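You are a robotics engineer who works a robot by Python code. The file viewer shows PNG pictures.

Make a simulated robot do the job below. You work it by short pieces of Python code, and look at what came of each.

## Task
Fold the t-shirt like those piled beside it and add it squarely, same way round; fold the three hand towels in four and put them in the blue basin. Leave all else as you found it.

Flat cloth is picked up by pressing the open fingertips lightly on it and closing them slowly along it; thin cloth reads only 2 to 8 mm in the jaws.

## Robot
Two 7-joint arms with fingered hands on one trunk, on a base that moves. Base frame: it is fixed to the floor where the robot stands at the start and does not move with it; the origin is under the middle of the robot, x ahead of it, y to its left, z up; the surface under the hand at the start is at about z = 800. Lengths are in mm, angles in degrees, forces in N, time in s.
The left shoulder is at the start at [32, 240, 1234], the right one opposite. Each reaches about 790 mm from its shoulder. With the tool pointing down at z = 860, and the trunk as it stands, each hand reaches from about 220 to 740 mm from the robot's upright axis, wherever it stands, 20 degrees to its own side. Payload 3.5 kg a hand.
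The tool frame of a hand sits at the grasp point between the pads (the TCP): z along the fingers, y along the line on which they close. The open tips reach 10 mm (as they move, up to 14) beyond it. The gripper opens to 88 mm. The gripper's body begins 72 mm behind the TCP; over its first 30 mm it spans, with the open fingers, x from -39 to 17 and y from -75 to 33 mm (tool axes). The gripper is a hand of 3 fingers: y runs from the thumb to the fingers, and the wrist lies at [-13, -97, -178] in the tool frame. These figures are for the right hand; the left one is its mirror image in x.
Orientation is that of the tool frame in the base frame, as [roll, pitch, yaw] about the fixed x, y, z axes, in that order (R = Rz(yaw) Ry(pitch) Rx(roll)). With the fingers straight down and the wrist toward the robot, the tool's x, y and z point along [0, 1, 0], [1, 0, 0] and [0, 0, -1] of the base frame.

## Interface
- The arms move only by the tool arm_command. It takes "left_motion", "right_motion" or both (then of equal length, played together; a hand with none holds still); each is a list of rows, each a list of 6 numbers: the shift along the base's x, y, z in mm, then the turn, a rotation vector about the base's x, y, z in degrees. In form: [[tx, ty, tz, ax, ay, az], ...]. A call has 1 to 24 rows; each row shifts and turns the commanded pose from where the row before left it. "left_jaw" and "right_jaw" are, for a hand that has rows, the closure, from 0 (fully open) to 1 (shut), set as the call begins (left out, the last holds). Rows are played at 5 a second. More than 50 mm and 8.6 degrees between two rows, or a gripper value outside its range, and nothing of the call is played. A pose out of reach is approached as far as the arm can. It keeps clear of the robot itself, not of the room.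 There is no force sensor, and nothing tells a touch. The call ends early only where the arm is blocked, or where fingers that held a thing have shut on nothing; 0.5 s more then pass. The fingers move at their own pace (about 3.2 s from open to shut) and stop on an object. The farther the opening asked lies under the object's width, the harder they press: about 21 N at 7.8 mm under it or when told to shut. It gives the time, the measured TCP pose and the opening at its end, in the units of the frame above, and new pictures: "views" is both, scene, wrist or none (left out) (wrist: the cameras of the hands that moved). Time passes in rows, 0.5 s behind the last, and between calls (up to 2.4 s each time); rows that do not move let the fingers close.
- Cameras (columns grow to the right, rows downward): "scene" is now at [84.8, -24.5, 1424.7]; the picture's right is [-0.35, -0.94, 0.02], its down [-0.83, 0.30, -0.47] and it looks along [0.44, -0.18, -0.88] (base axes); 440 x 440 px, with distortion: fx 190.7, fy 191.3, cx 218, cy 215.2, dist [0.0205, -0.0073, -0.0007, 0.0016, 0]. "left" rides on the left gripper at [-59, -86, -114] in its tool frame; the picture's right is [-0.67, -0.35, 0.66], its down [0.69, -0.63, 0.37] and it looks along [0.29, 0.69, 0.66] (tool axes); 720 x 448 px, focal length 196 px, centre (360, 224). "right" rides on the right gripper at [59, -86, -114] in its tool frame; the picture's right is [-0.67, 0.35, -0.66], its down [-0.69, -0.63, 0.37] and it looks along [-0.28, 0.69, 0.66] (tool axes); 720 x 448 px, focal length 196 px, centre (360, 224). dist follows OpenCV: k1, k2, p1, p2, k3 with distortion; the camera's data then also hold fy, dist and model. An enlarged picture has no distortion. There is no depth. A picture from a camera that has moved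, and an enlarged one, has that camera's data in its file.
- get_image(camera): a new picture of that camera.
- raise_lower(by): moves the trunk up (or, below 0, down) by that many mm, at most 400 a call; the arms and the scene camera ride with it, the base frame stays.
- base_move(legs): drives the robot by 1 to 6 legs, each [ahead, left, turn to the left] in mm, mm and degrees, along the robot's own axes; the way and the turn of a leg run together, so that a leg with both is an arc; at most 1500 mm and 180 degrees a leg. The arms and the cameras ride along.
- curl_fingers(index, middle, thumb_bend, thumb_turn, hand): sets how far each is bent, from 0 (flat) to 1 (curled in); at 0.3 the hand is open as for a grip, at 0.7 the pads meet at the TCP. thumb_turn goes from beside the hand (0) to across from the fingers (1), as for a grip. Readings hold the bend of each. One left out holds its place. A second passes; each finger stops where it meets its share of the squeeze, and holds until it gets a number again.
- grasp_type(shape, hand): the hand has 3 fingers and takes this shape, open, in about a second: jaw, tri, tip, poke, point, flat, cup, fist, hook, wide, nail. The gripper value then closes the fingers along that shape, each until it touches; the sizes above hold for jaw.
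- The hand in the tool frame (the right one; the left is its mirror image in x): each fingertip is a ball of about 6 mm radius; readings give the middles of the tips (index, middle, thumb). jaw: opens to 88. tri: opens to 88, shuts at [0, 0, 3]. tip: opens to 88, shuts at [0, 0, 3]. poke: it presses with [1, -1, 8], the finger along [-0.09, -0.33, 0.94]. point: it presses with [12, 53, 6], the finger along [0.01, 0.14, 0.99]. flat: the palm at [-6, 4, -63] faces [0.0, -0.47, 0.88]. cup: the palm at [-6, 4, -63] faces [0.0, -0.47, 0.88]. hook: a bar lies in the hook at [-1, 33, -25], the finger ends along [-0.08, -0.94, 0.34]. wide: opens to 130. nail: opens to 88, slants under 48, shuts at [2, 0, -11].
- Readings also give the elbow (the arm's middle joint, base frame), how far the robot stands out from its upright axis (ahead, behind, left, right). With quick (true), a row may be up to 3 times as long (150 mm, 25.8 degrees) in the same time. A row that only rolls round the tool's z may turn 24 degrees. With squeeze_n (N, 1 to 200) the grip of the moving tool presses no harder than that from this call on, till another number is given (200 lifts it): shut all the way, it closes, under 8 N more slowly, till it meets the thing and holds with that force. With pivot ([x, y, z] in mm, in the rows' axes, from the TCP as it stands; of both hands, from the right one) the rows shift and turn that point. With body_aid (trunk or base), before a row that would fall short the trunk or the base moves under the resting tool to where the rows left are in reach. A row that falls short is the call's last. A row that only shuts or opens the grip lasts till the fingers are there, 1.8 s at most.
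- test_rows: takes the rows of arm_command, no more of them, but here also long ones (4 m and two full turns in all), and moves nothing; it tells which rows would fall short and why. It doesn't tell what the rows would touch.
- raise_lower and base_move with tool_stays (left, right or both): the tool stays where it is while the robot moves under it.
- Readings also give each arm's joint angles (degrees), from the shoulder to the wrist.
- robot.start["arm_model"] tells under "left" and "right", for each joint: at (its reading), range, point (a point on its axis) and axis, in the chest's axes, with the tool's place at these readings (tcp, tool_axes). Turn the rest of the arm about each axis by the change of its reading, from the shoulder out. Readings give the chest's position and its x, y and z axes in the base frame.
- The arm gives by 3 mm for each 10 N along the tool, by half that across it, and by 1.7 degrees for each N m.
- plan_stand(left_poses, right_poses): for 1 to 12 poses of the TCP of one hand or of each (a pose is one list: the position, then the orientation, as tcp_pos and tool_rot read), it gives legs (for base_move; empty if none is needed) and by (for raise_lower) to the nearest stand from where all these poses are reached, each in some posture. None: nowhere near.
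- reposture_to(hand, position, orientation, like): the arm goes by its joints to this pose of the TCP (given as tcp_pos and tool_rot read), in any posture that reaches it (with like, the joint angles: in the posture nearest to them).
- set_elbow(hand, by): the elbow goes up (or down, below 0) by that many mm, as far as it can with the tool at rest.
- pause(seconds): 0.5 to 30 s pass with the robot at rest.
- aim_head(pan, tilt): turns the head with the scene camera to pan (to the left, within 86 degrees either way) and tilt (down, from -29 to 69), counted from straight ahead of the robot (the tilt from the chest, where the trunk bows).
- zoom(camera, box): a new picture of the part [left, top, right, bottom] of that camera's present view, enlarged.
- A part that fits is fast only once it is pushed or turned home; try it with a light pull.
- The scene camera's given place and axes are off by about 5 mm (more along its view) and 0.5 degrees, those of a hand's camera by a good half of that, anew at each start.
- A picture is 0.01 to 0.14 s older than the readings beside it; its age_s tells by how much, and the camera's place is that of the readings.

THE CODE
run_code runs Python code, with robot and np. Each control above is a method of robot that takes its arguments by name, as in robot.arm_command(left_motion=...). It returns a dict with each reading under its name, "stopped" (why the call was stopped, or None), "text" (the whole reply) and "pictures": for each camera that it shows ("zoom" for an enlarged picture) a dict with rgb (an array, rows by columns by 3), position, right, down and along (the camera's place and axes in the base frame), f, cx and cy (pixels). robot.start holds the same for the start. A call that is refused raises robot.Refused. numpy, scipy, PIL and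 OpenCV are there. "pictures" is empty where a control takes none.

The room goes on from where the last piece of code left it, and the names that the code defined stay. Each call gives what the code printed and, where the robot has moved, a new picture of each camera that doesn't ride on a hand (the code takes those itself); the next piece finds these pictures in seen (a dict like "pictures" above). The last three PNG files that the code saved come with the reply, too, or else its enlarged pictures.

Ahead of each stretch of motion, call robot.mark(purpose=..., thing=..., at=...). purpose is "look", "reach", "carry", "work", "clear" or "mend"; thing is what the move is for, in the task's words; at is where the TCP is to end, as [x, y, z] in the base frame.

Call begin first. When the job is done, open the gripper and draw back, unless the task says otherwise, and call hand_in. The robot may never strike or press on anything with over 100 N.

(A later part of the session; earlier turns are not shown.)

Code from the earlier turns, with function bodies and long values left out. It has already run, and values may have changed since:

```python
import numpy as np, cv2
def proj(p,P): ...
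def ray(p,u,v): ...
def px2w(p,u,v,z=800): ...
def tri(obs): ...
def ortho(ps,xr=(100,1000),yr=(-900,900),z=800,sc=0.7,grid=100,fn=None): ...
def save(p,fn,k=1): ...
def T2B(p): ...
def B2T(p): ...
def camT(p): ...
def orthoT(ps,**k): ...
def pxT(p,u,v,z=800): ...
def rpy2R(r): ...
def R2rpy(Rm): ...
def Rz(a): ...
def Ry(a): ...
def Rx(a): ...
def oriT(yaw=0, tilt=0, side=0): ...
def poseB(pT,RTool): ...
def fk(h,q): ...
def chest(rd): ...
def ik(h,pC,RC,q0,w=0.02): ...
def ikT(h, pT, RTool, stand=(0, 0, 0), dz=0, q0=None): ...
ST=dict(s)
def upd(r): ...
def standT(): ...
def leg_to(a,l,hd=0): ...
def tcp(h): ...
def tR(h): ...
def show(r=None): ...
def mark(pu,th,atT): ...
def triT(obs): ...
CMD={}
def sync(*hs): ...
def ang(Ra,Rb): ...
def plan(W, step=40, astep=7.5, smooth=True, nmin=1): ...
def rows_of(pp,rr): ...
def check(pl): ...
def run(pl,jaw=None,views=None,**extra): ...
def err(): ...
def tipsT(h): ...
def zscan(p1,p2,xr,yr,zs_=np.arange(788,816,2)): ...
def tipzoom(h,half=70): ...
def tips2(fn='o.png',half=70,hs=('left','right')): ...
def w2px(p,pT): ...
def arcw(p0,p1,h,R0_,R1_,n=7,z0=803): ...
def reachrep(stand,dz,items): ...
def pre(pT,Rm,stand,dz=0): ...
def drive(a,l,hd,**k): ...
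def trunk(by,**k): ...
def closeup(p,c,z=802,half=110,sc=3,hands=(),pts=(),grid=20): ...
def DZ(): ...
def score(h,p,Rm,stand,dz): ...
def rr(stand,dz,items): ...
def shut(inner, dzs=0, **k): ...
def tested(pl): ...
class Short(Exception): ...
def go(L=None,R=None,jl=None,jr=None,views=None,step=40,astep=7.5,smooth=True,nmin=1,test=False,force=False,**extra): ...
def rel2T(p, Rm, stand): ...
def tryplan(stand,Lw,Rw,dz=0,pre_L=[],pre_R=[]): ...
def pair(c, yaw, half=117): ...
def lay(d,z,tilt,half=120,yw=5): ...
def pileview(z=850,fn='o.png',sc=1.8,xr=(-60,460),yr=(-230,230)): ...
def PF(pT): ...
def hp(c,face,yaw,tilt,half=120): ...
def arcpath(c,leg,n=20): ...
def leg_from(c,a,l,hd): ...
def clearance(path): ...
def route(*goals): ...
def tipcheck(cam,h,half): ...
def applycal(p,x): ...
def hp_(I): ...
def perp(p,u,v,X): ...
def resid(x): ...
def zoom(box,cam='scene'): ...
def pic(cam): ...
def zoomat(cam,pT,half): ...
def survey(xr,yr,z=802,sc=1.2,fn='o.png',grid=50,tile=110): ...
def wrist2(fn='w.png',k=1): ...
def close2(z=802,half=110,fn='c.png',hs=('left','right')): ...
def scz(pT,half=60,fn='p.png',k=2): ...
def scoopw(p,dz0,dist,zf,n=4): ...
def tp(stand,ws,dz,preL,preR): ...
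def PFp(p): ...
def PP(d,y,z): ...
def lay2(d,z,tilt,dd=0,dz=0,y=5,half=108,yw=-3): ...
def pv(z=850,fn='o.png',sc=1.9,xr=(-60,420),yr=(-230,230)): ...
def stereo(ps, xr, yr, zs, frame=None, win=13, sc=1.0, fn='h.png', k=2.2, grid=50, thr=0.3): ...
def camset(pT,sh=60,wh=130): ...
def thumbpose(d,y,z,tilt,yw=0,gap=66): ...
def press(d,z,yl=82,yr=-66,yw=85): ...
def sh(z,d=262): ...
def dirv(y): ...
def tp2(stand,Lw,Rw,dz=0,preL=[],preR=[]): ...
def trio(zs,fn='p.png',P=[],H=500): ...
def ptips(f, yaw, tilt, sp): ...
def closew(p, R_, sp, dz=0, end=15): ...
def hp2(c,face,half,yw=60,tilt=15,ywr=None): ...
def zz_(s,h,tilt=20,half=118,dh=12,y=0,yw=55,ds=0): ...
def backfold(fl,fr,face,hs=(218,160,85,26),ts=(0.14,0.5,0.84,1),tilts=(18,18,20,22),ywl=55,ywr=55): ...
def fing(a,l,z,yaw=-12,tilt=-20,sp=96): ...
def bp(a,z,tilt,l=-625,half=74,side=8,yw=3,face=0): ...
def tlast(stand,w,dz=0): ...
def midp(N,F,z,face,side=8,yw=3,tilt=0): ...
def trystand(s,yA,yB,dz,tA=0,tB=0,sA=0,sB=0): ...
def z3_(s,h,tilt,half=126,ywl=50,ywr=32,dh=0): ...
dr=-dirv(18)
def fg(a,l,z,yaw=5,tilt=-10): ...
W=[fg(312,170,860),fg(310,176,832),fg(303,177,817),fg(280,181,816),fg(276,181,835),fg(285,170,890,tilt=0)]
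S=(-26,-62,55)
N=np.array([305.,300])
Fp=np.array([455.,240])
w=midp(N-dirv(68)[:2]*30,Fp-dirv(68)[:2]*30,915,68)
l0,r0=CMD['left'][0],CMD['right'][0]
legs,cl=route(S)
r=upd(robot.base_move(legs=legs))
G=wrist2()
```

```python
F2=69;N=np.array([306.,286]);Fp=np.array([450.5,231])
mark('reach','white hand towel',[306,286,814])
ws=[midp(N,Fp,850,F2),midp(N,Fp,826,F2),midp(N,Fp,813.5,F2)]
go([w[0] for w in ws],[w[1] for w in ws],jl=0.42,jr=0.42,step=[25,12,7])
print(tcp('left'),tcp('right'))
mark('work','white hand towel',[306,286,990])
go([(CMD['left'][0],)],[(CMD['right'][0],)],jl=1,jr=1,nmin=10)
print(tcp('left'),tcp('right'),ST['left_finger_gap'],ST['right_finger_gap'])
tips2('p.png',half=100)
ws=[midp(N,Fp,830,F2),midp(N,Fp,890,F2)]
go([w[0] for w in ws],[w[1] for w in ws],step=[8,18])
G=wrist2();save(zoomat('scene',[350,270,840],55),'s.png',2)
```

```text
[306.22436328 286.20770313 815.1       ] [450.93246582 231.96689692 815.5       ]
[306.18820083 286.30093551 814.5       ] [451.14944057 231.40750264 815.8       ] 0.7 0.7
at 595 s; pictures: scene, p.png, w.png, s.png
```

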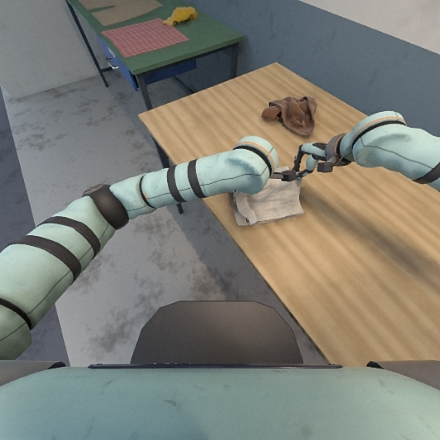

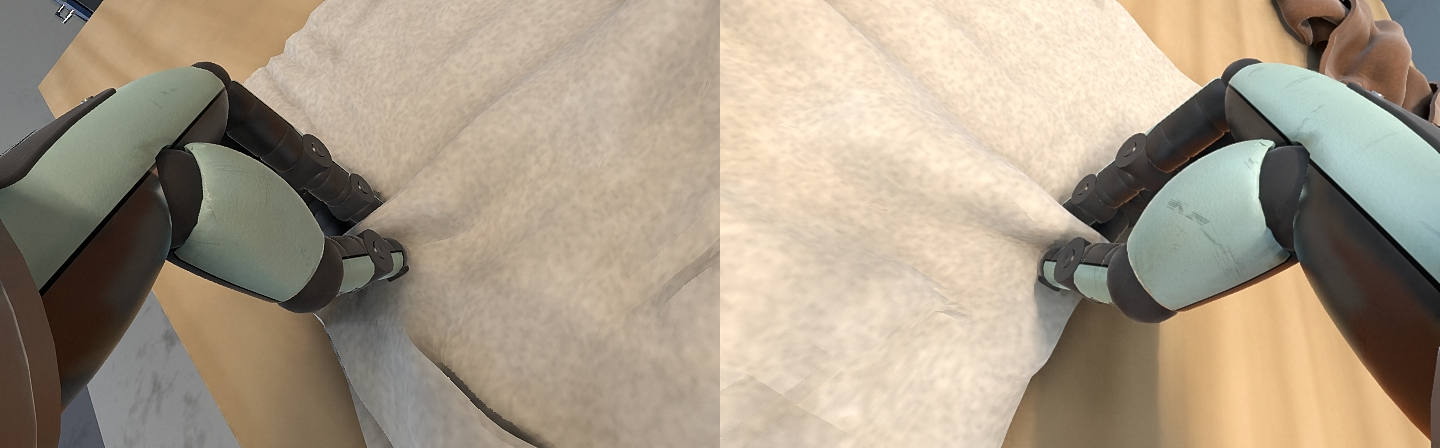

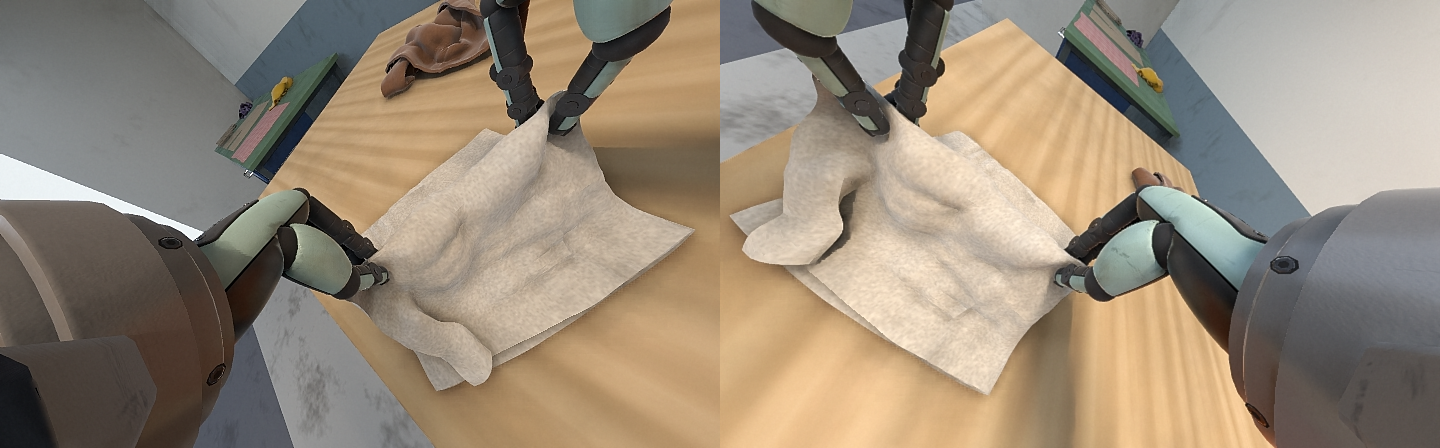

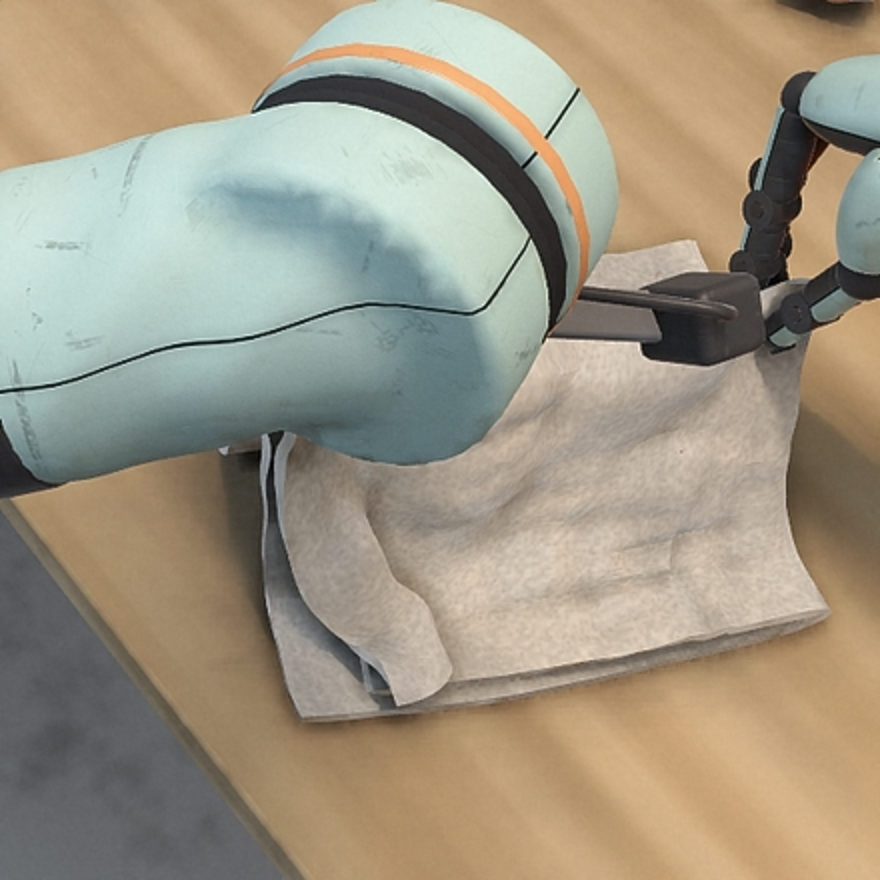

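```python
S=(6,-582,0);mark('carry','white hand towel',[560,-550,1085])
w=bp(520,1160,15,l=-600,half=78)
ws=[midp(N,Fp,945,F2),midp(N,Fp,1000,F2,tilt=8),(pre(w[0][0],w[0][1],S),pre(w[1][0],w[1][1],S))]
go([w[0] for w in ws],[w[1] for w in ws],step=[20,22,35],astep=5)
save(zoomat('scene',(tcp('left')+tcp('right'))/2-[0,0,80],70),'o.png',2)
legs,cl=route((-45,-330,18),S);print(cl)
r=upd(robot.base_move(legs=legs));sync();print(r.get('stopped'),standT())
trunk(-73);print(DZ(),tcp('left'),tcp('right'))
G=wrist2();z=zoomat('scene',[520,-585,1000],100);save(z,'s.png',2)
```

```text
(36, 28)
None [   4.55317083 -585.26175224    0.3       ]
-207.0 [ 521.08263124 -524.3497129  1087.7       ] [ 522.14149998 -680.00066471 1088.6       ]
at 604 s; pictures: scene, o.png, w.png, s.png
```

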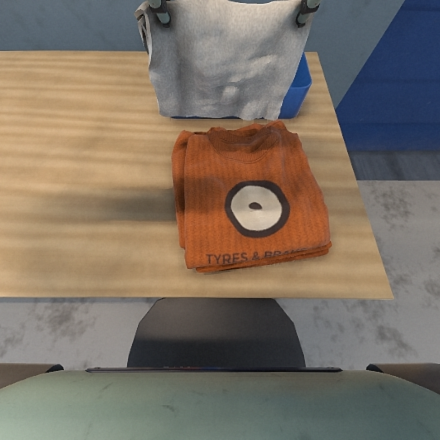

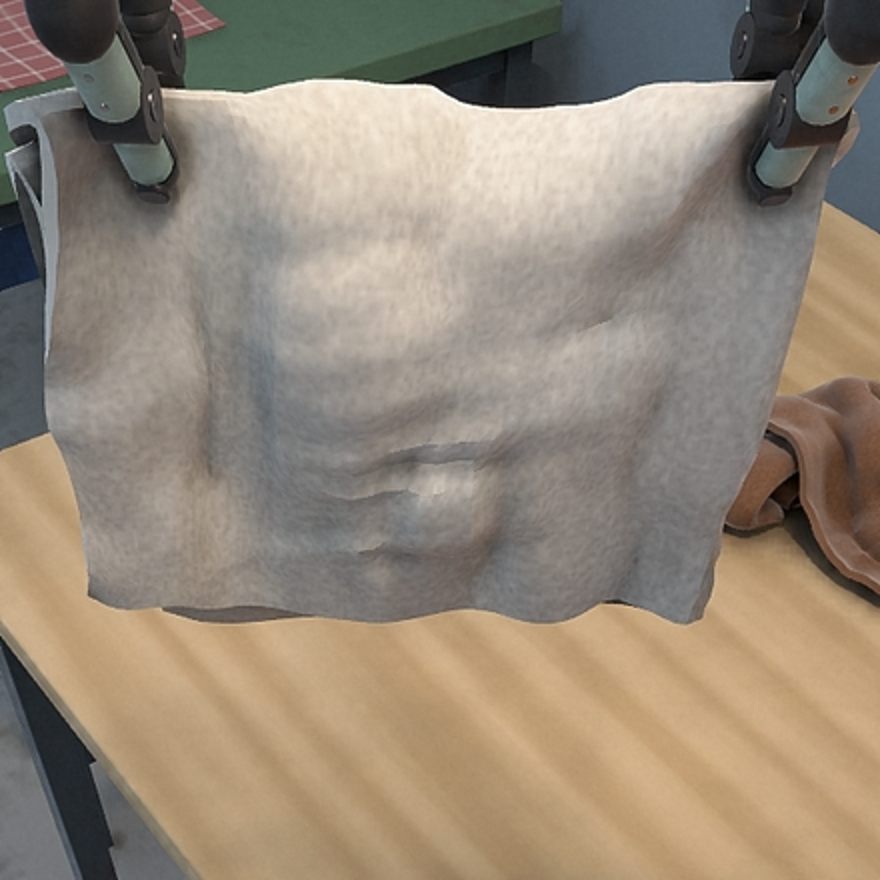

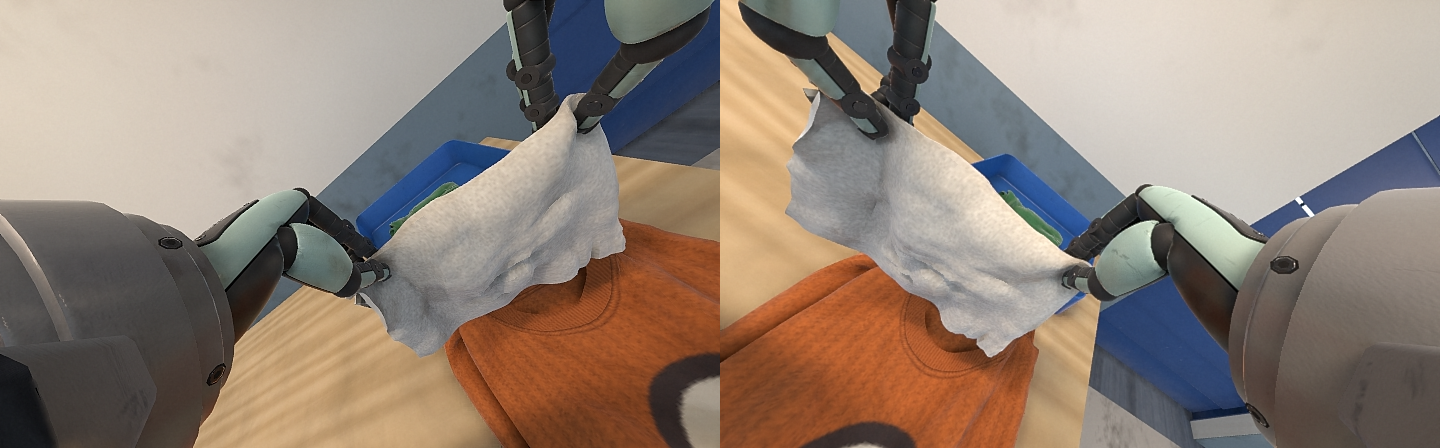

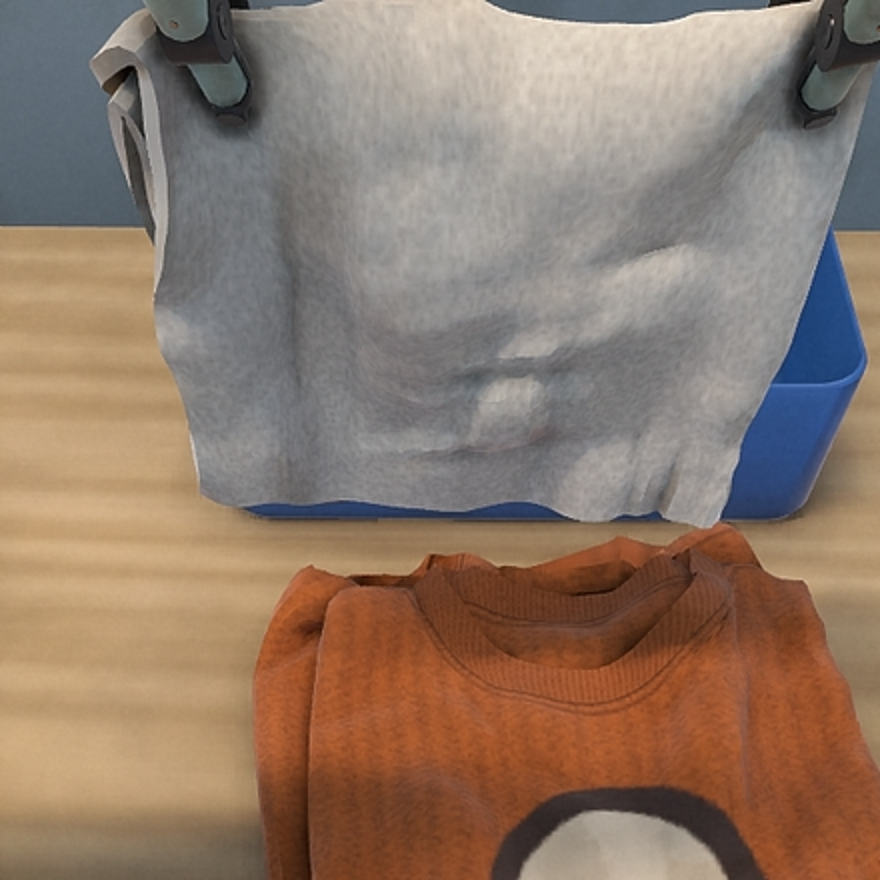

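```python
LB=-628
pts=[(620,1092,18),(725,1088,22),(738,1030,22),(732,985,21),(738,965,21),(778,950,22),(820,918,23),(850,878,25)]
ws=[bp(a,zz,t,l=LB,half=78) for a,zz,t in pts]
mark('carry','white hand towel',list(ws[-1][0][0]))
go([w[0] for w in ws],[w[1] for w in ws],step=[35,35,25,18,12,16,16,14])
print(tcp('left'),tcp('right'))
G=wrist2();save(zoomat('scene',[760,-620,900],70),'s.png',2)
```

```text
[ 852.83675227 -551.7324297   875.8       ] [ 852.12420578 -708.07046818  875.8       ]
at 610 s; pictures: scene, w.png, s.png
```

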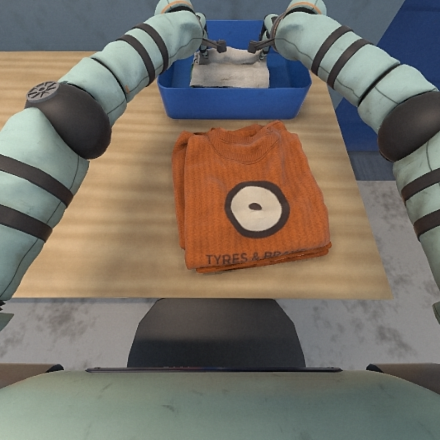

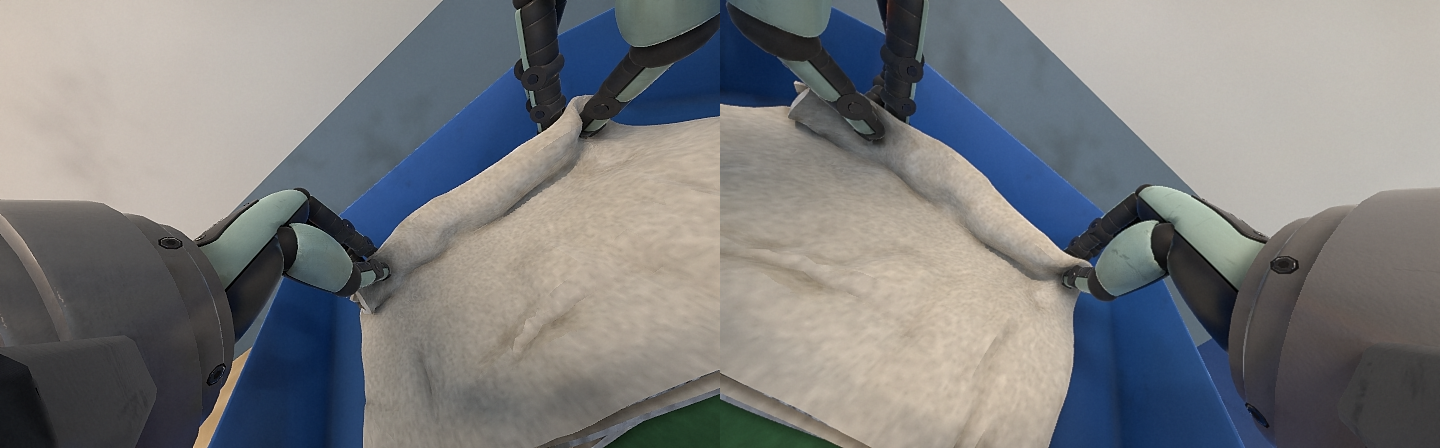

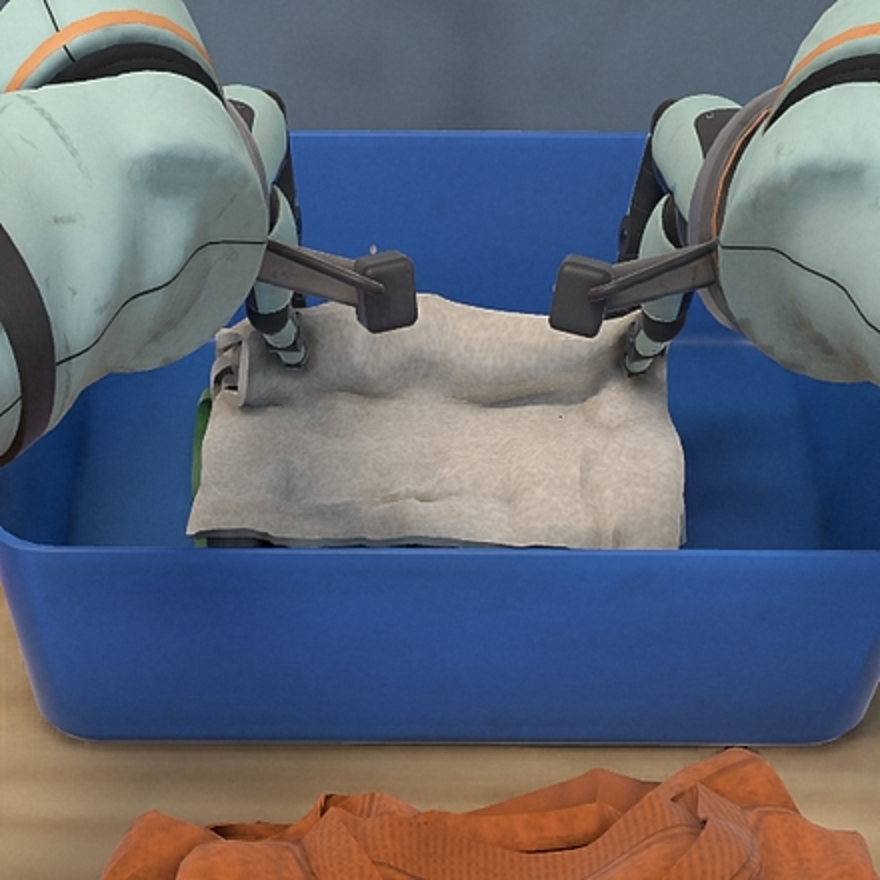

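```python
mark('clear','white hand towel',[790,-545,985])
pts=[(857,876,27),(865,882,31),(850,922,26),(790,985,8)]
ws=[bp(a,zz,t,l=LB,half=78 if zz<920 else 86) for a,zz,t in pts]
go([w[0] for w in ws],[w[1] for w in ws],jl=0.55,jr=0.55,step=[2,3,15,25])
G=wrist2();c=[820,-620,845]
cs=[[zoomat('scene',c,45)],[zoomat('left',c,115)],[zoomat('right',c,115)]]
Z,C=stereo(cs,(700,950),(-760,-480),list(range(800,900,1)),grid=20,win=13,k=3,thr=0.3)
save(zoomat('scene',[760,-620,900],70),'s.png',2)
```

```text
at 613 s; pictures: scene, w.png, h.png, s.png
```

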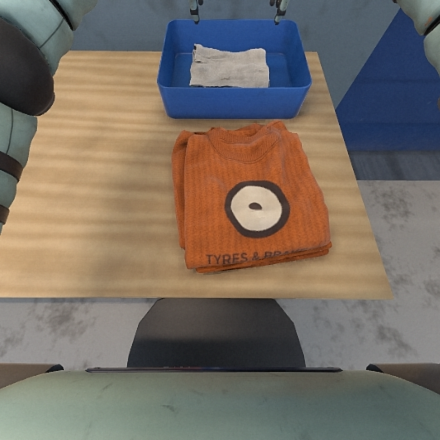

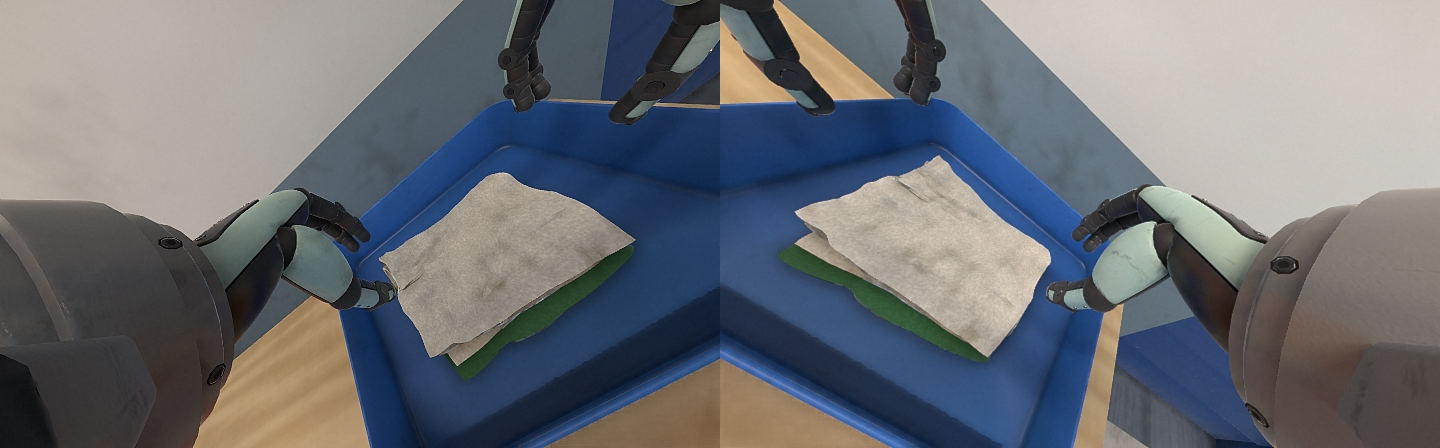

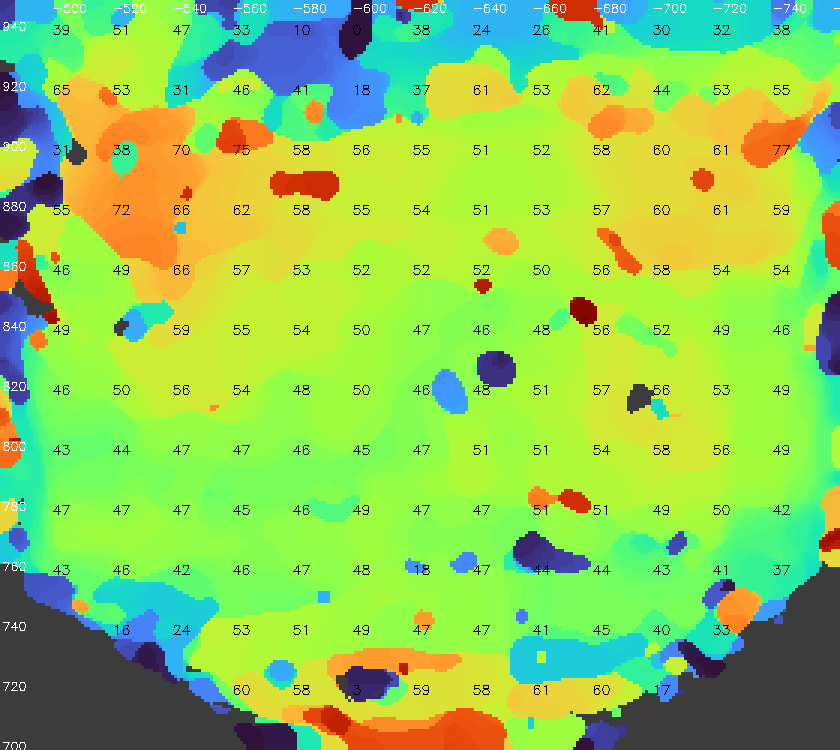

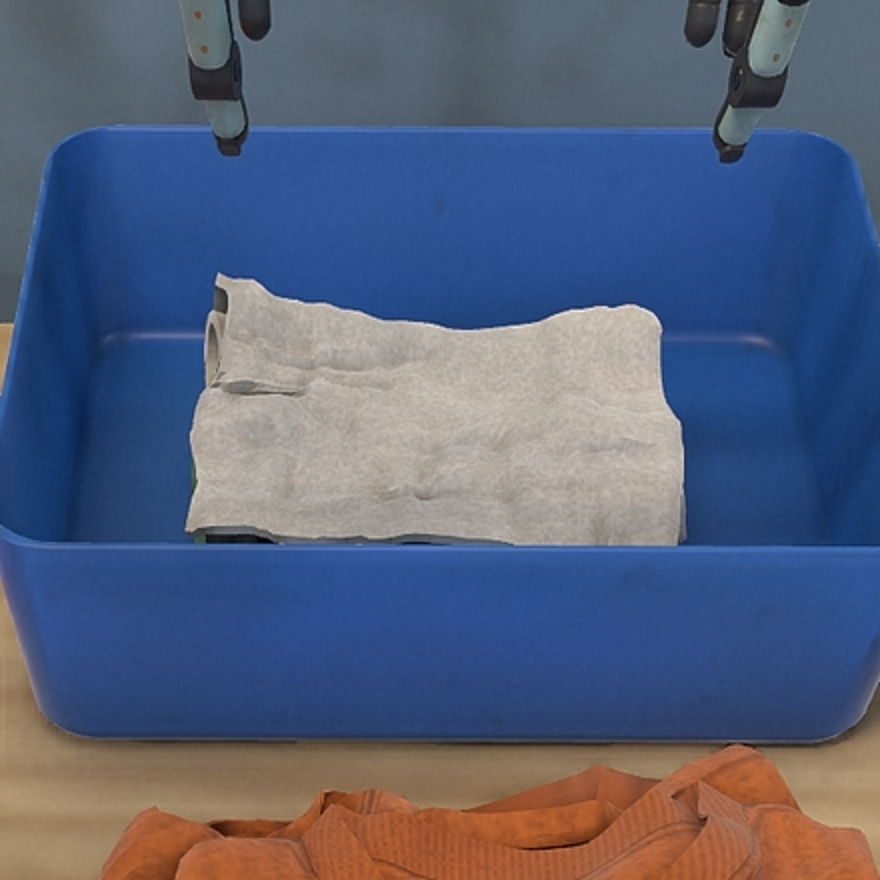

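```python
mark('reach','brown hand towel',[640,610,1010])
S=(-2,480,-16)
Lp=(np.array([640,620,1010.]),oriT(-28,8));Rp_=(np.array([560,330,1010.]),oriT(0,8))
w0=bp(690,1010,8,l=-610,half=120)
go([w0[0],pre(*Lp,S)],[w0[1],pre(*Rp_,S)],step=45)
legs,cl=route((-25,100,-5),S);print(cl)
r=upd(robot.base_move(legs=legs));sync();print(r.get('stopped'),standT(),DZ(),tcp('left'),tcp('right'))
cb=[760,480,820]
zs=zoomat('scene',cb,42);zl=zoomat('left',cb,110);zr=zoomat('right',cb,95)
save(zs,'s.png',2.2);save(zl,'p.png',1.8);save(zr,'w.png',1.8)
```

```text
(67, 25)
None [  8.07631632 486.3338186  -16.5       ] -207.4000000000001 [ 651.87709986  618.70647862 1007.8       ] [ 568.68346025  328.80197998 1007.5       ]
at 622 s; pictures: scene, s.png, p.png, w.png
```

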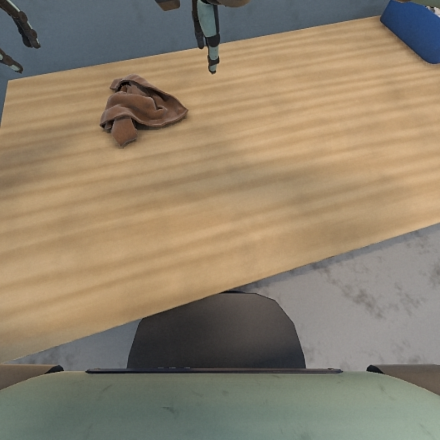

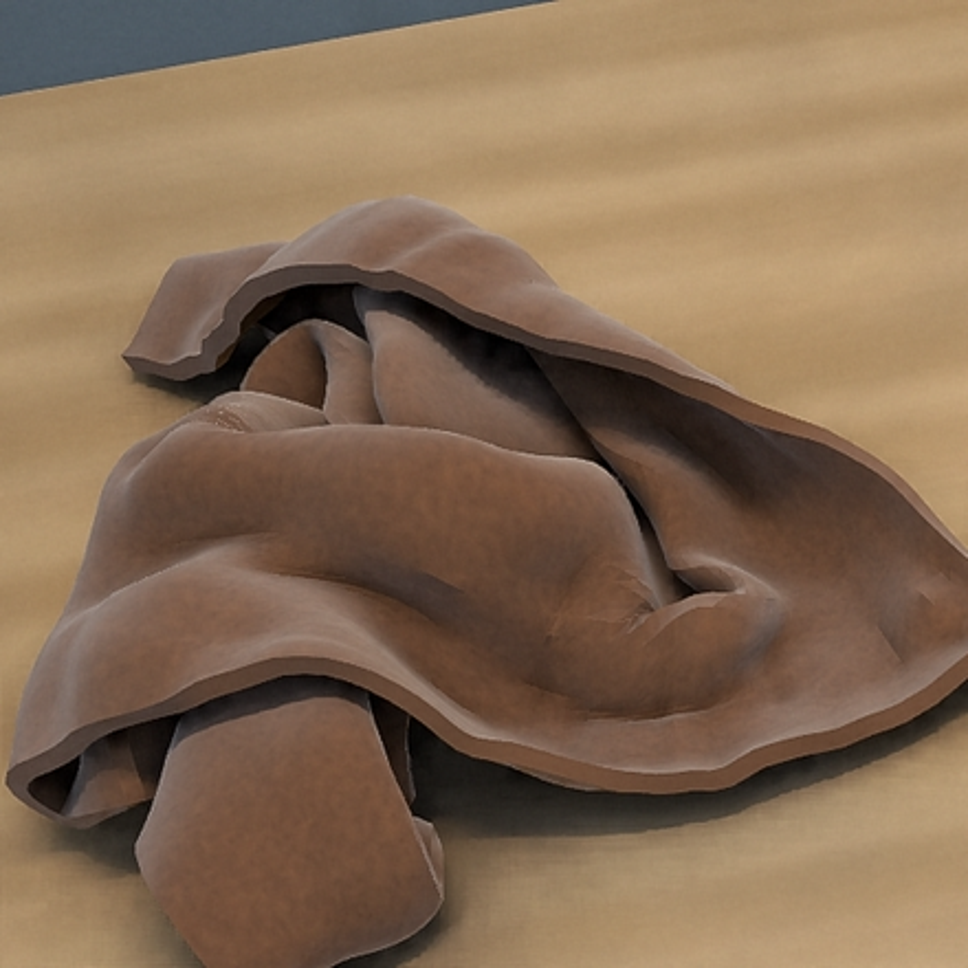

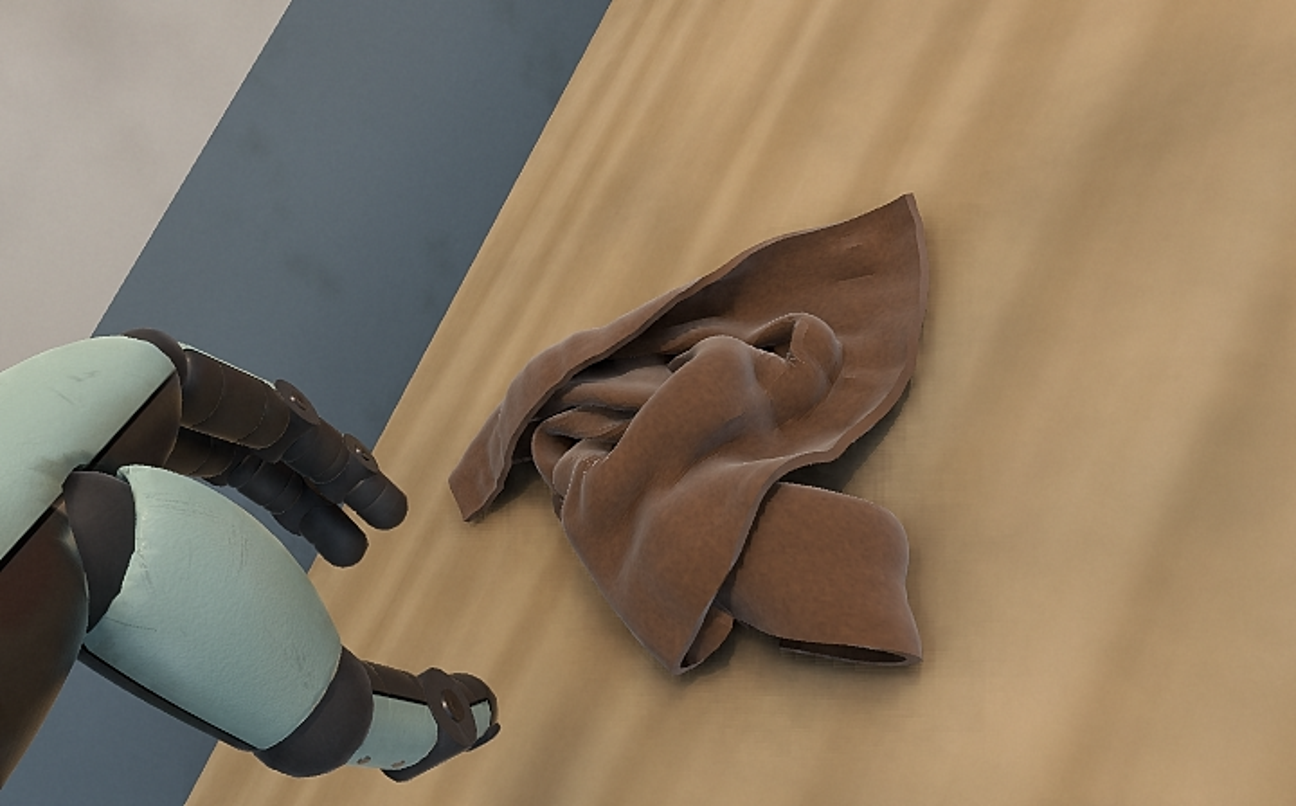

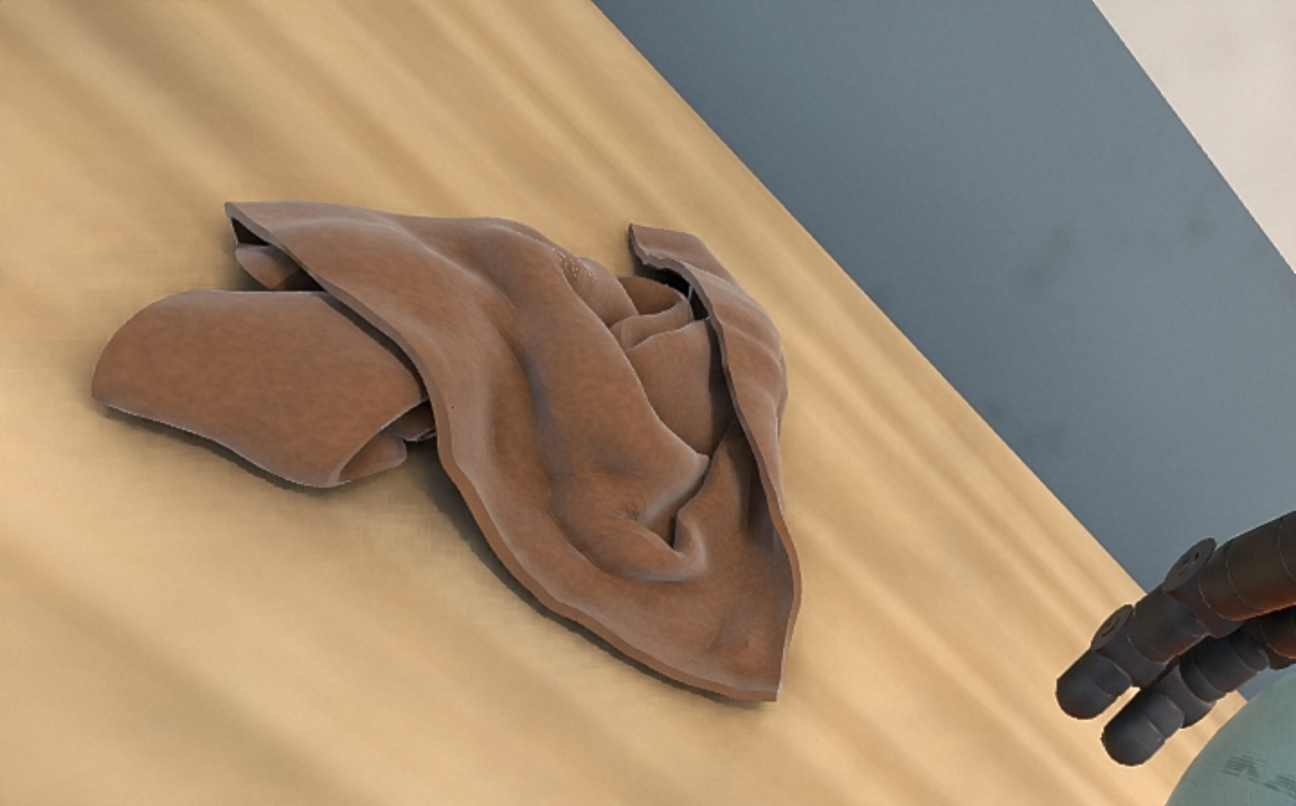

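```python
k=2.2;m=1.8
for nm,o in [('A',[(zl,910/m,195/m),(zr,776/m,695/m)]),('B',[(zs,124/k,357/k),(zl,466/m,520/m),(zr,631/m,226/m)]),('B2',[(zs,178/k,260/k),(zl,448/m,480/m),(zr,697/m,236/m)]),('Bk',[(zs,195/k,360/k),(zl,497/m,490/m),(zr,655/m,258/m)])]:
    X,e=triT(o);print(nm,X,np.round(np.abs(e).max(),1))
cs=[[zoomat('scene',cb,50)],[zl],[zr]]
Z,C=stereo(cs,(640,920),(340,620),list(range(800,880,1)),grid=20,win=13,k=3,thr=0.3)
orthoT([zl],xr=(640,920),yr=(340,620),z=812,sc=3,grid=20,fn='o.png')
```

```text
A [685.7 362.1 820.2] 2.1
B [857.8 564.6 805.7] 4.2
B2 [880.9 545.4 813.2] 3.1
Bk [839.5 542.8 813.7] 6.6
at 622 s; pictures: h.png, o.png
```

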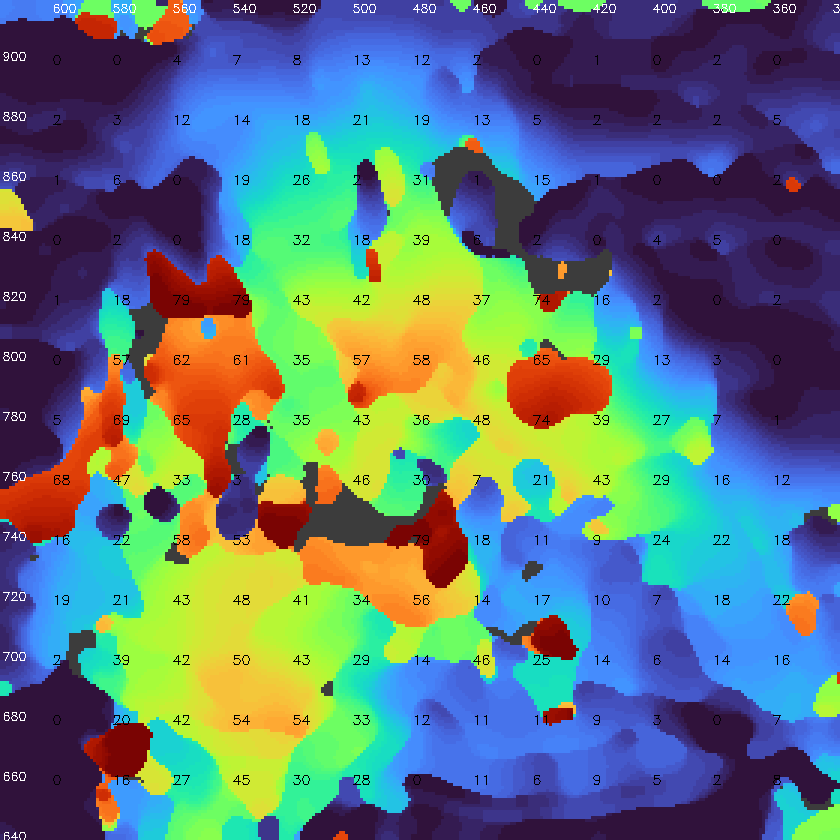

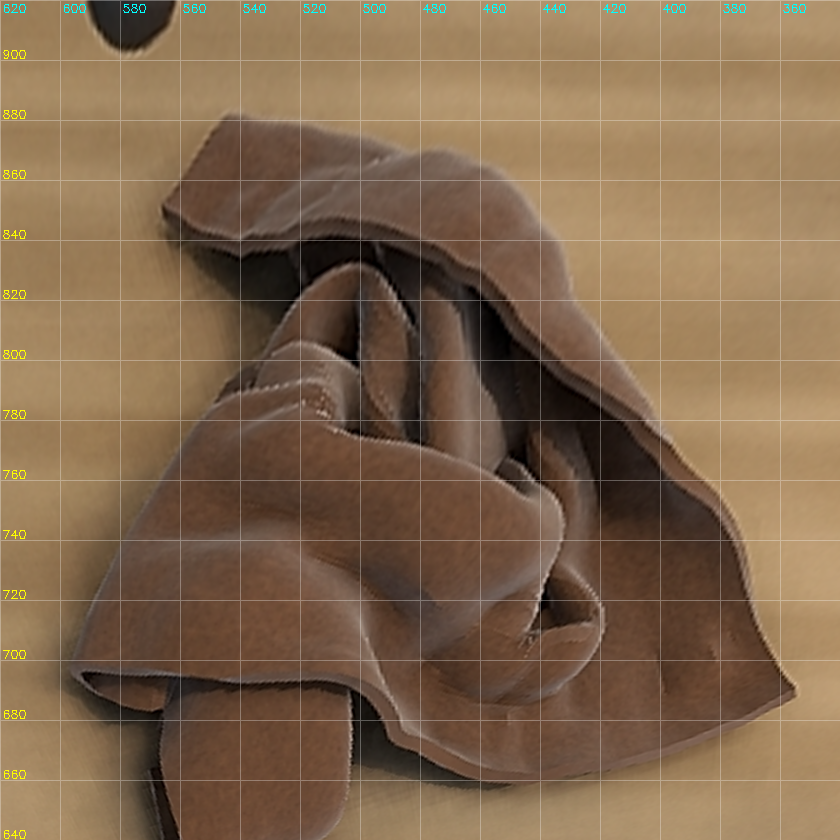

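```python
pl_,Rl_=ptips([866,533,820.5],-42,16,51);pr_,Rr_=ptips([712,390,815.5],15,10,52)
mark('reach','brown hand towel',list(pl_))
LW=[(pl_+[-30,25,90],Rl_),(pl_+[-4,4,35],),(pl_+[0,0,12],),(pl_,),(closew(pl_,Rl_,51,-5),)]
RW=[(pr_+[-25,-10,90],Rr_),(pr_+[-4,0,35],),(pr_+[0,0,12],),(pr_,),(closew(pr_,Rr_,52,-3),)]
go(LW,RW,test=True)
go(LW[:2],RW[:2],jl=0.56,jr=0.55,step=[40,20])
G=close2(z=812,half=60);tips2('p.png',half=100)
```

```text
rows 8 OK
at 624 s; pictures: scene, c.png, p.png
```

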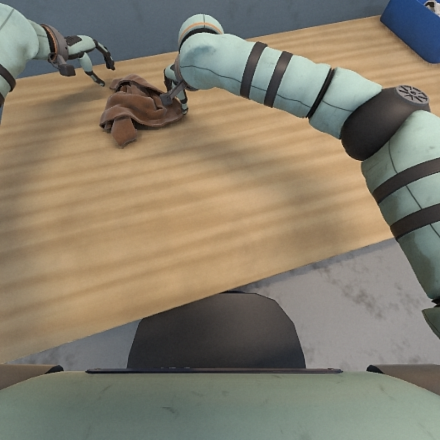

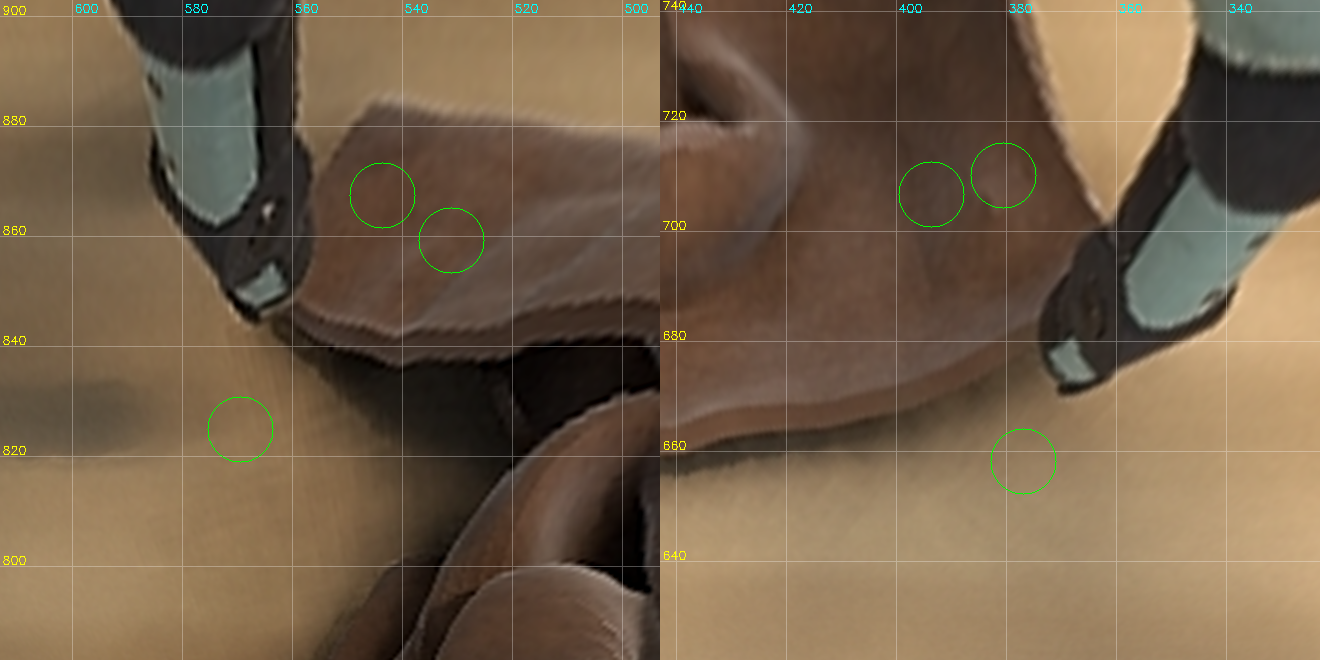

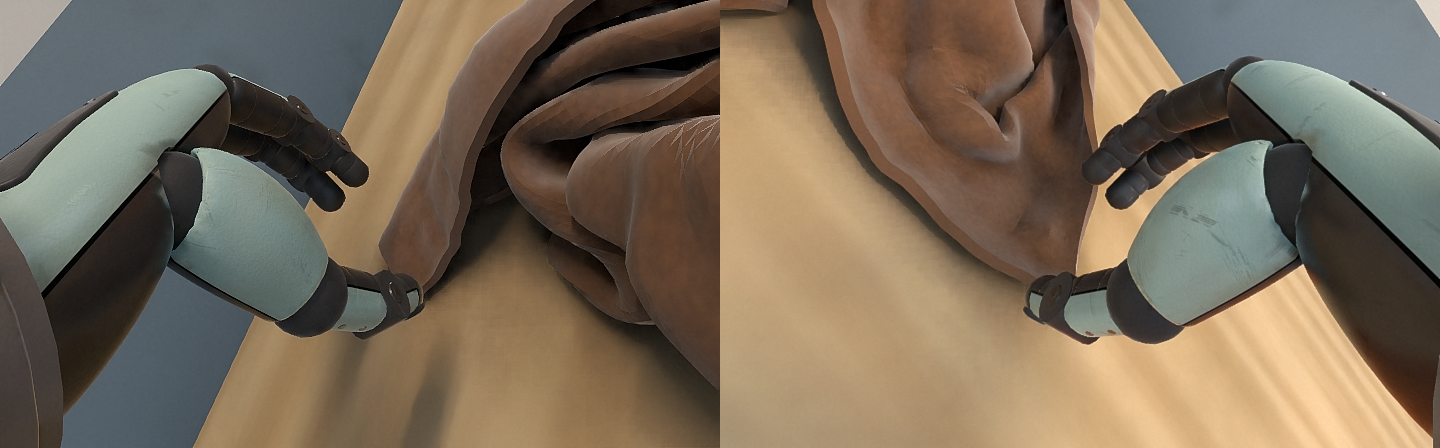

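```python
pl2=pl_+[1,-1,-0.5];pr2=pr_+[0,0,-0.5]
go([(pl2+[0,0,12],),(pl2,)],[(pr2+[0,0,12],),(pr2,)],step=[14,7])
print(tipsT('left').round(1),tipsT('right').round(1));tips2('s.png',half=90)
ql=closew(pl2,Rl_,51);ql[2]=811;qr=closew(pr2,Rr_,52);qr[2]=810.5
go([(ql,)],[(qr,)],jl=1,jr=1,nmin=8)
print(tipsT('left').round(1),tipsT('right').round(1),ST['left_finger_gap'],ST['right_finger_gap']);tips2('w.png',half=90)
mark('work','brown hand towel',[500,520,1250])
go([(ql+[-2,0,15],),(ql+[-30,0,85],oriT(-50,16))],[(qr+[0,0,15],),(qr+[-15,-5,85],oriT(22,12))],step=[8,22])
tips2('p.png',half=130)
```

```text
[[864.  526.1 820.9]
 [872.2 538.6 821.6]
 [831.7 564.3 807.9]] [[710.2 393.6 817.3]
 [713.6 380.4 816.5]
 [661.6 376.7 807.2]]
[[859.  529.4 811.7]
 [868.5 541.7 810.9]
 [853.1 542.1 807.9]] [[705.7 393.6 810.5]
 [708.3 378.3 810.3]
 [692.2 384.  807.5]] 0.0 0.0
at 630 s; pictures: scene, s.png, w.png, p.png
```

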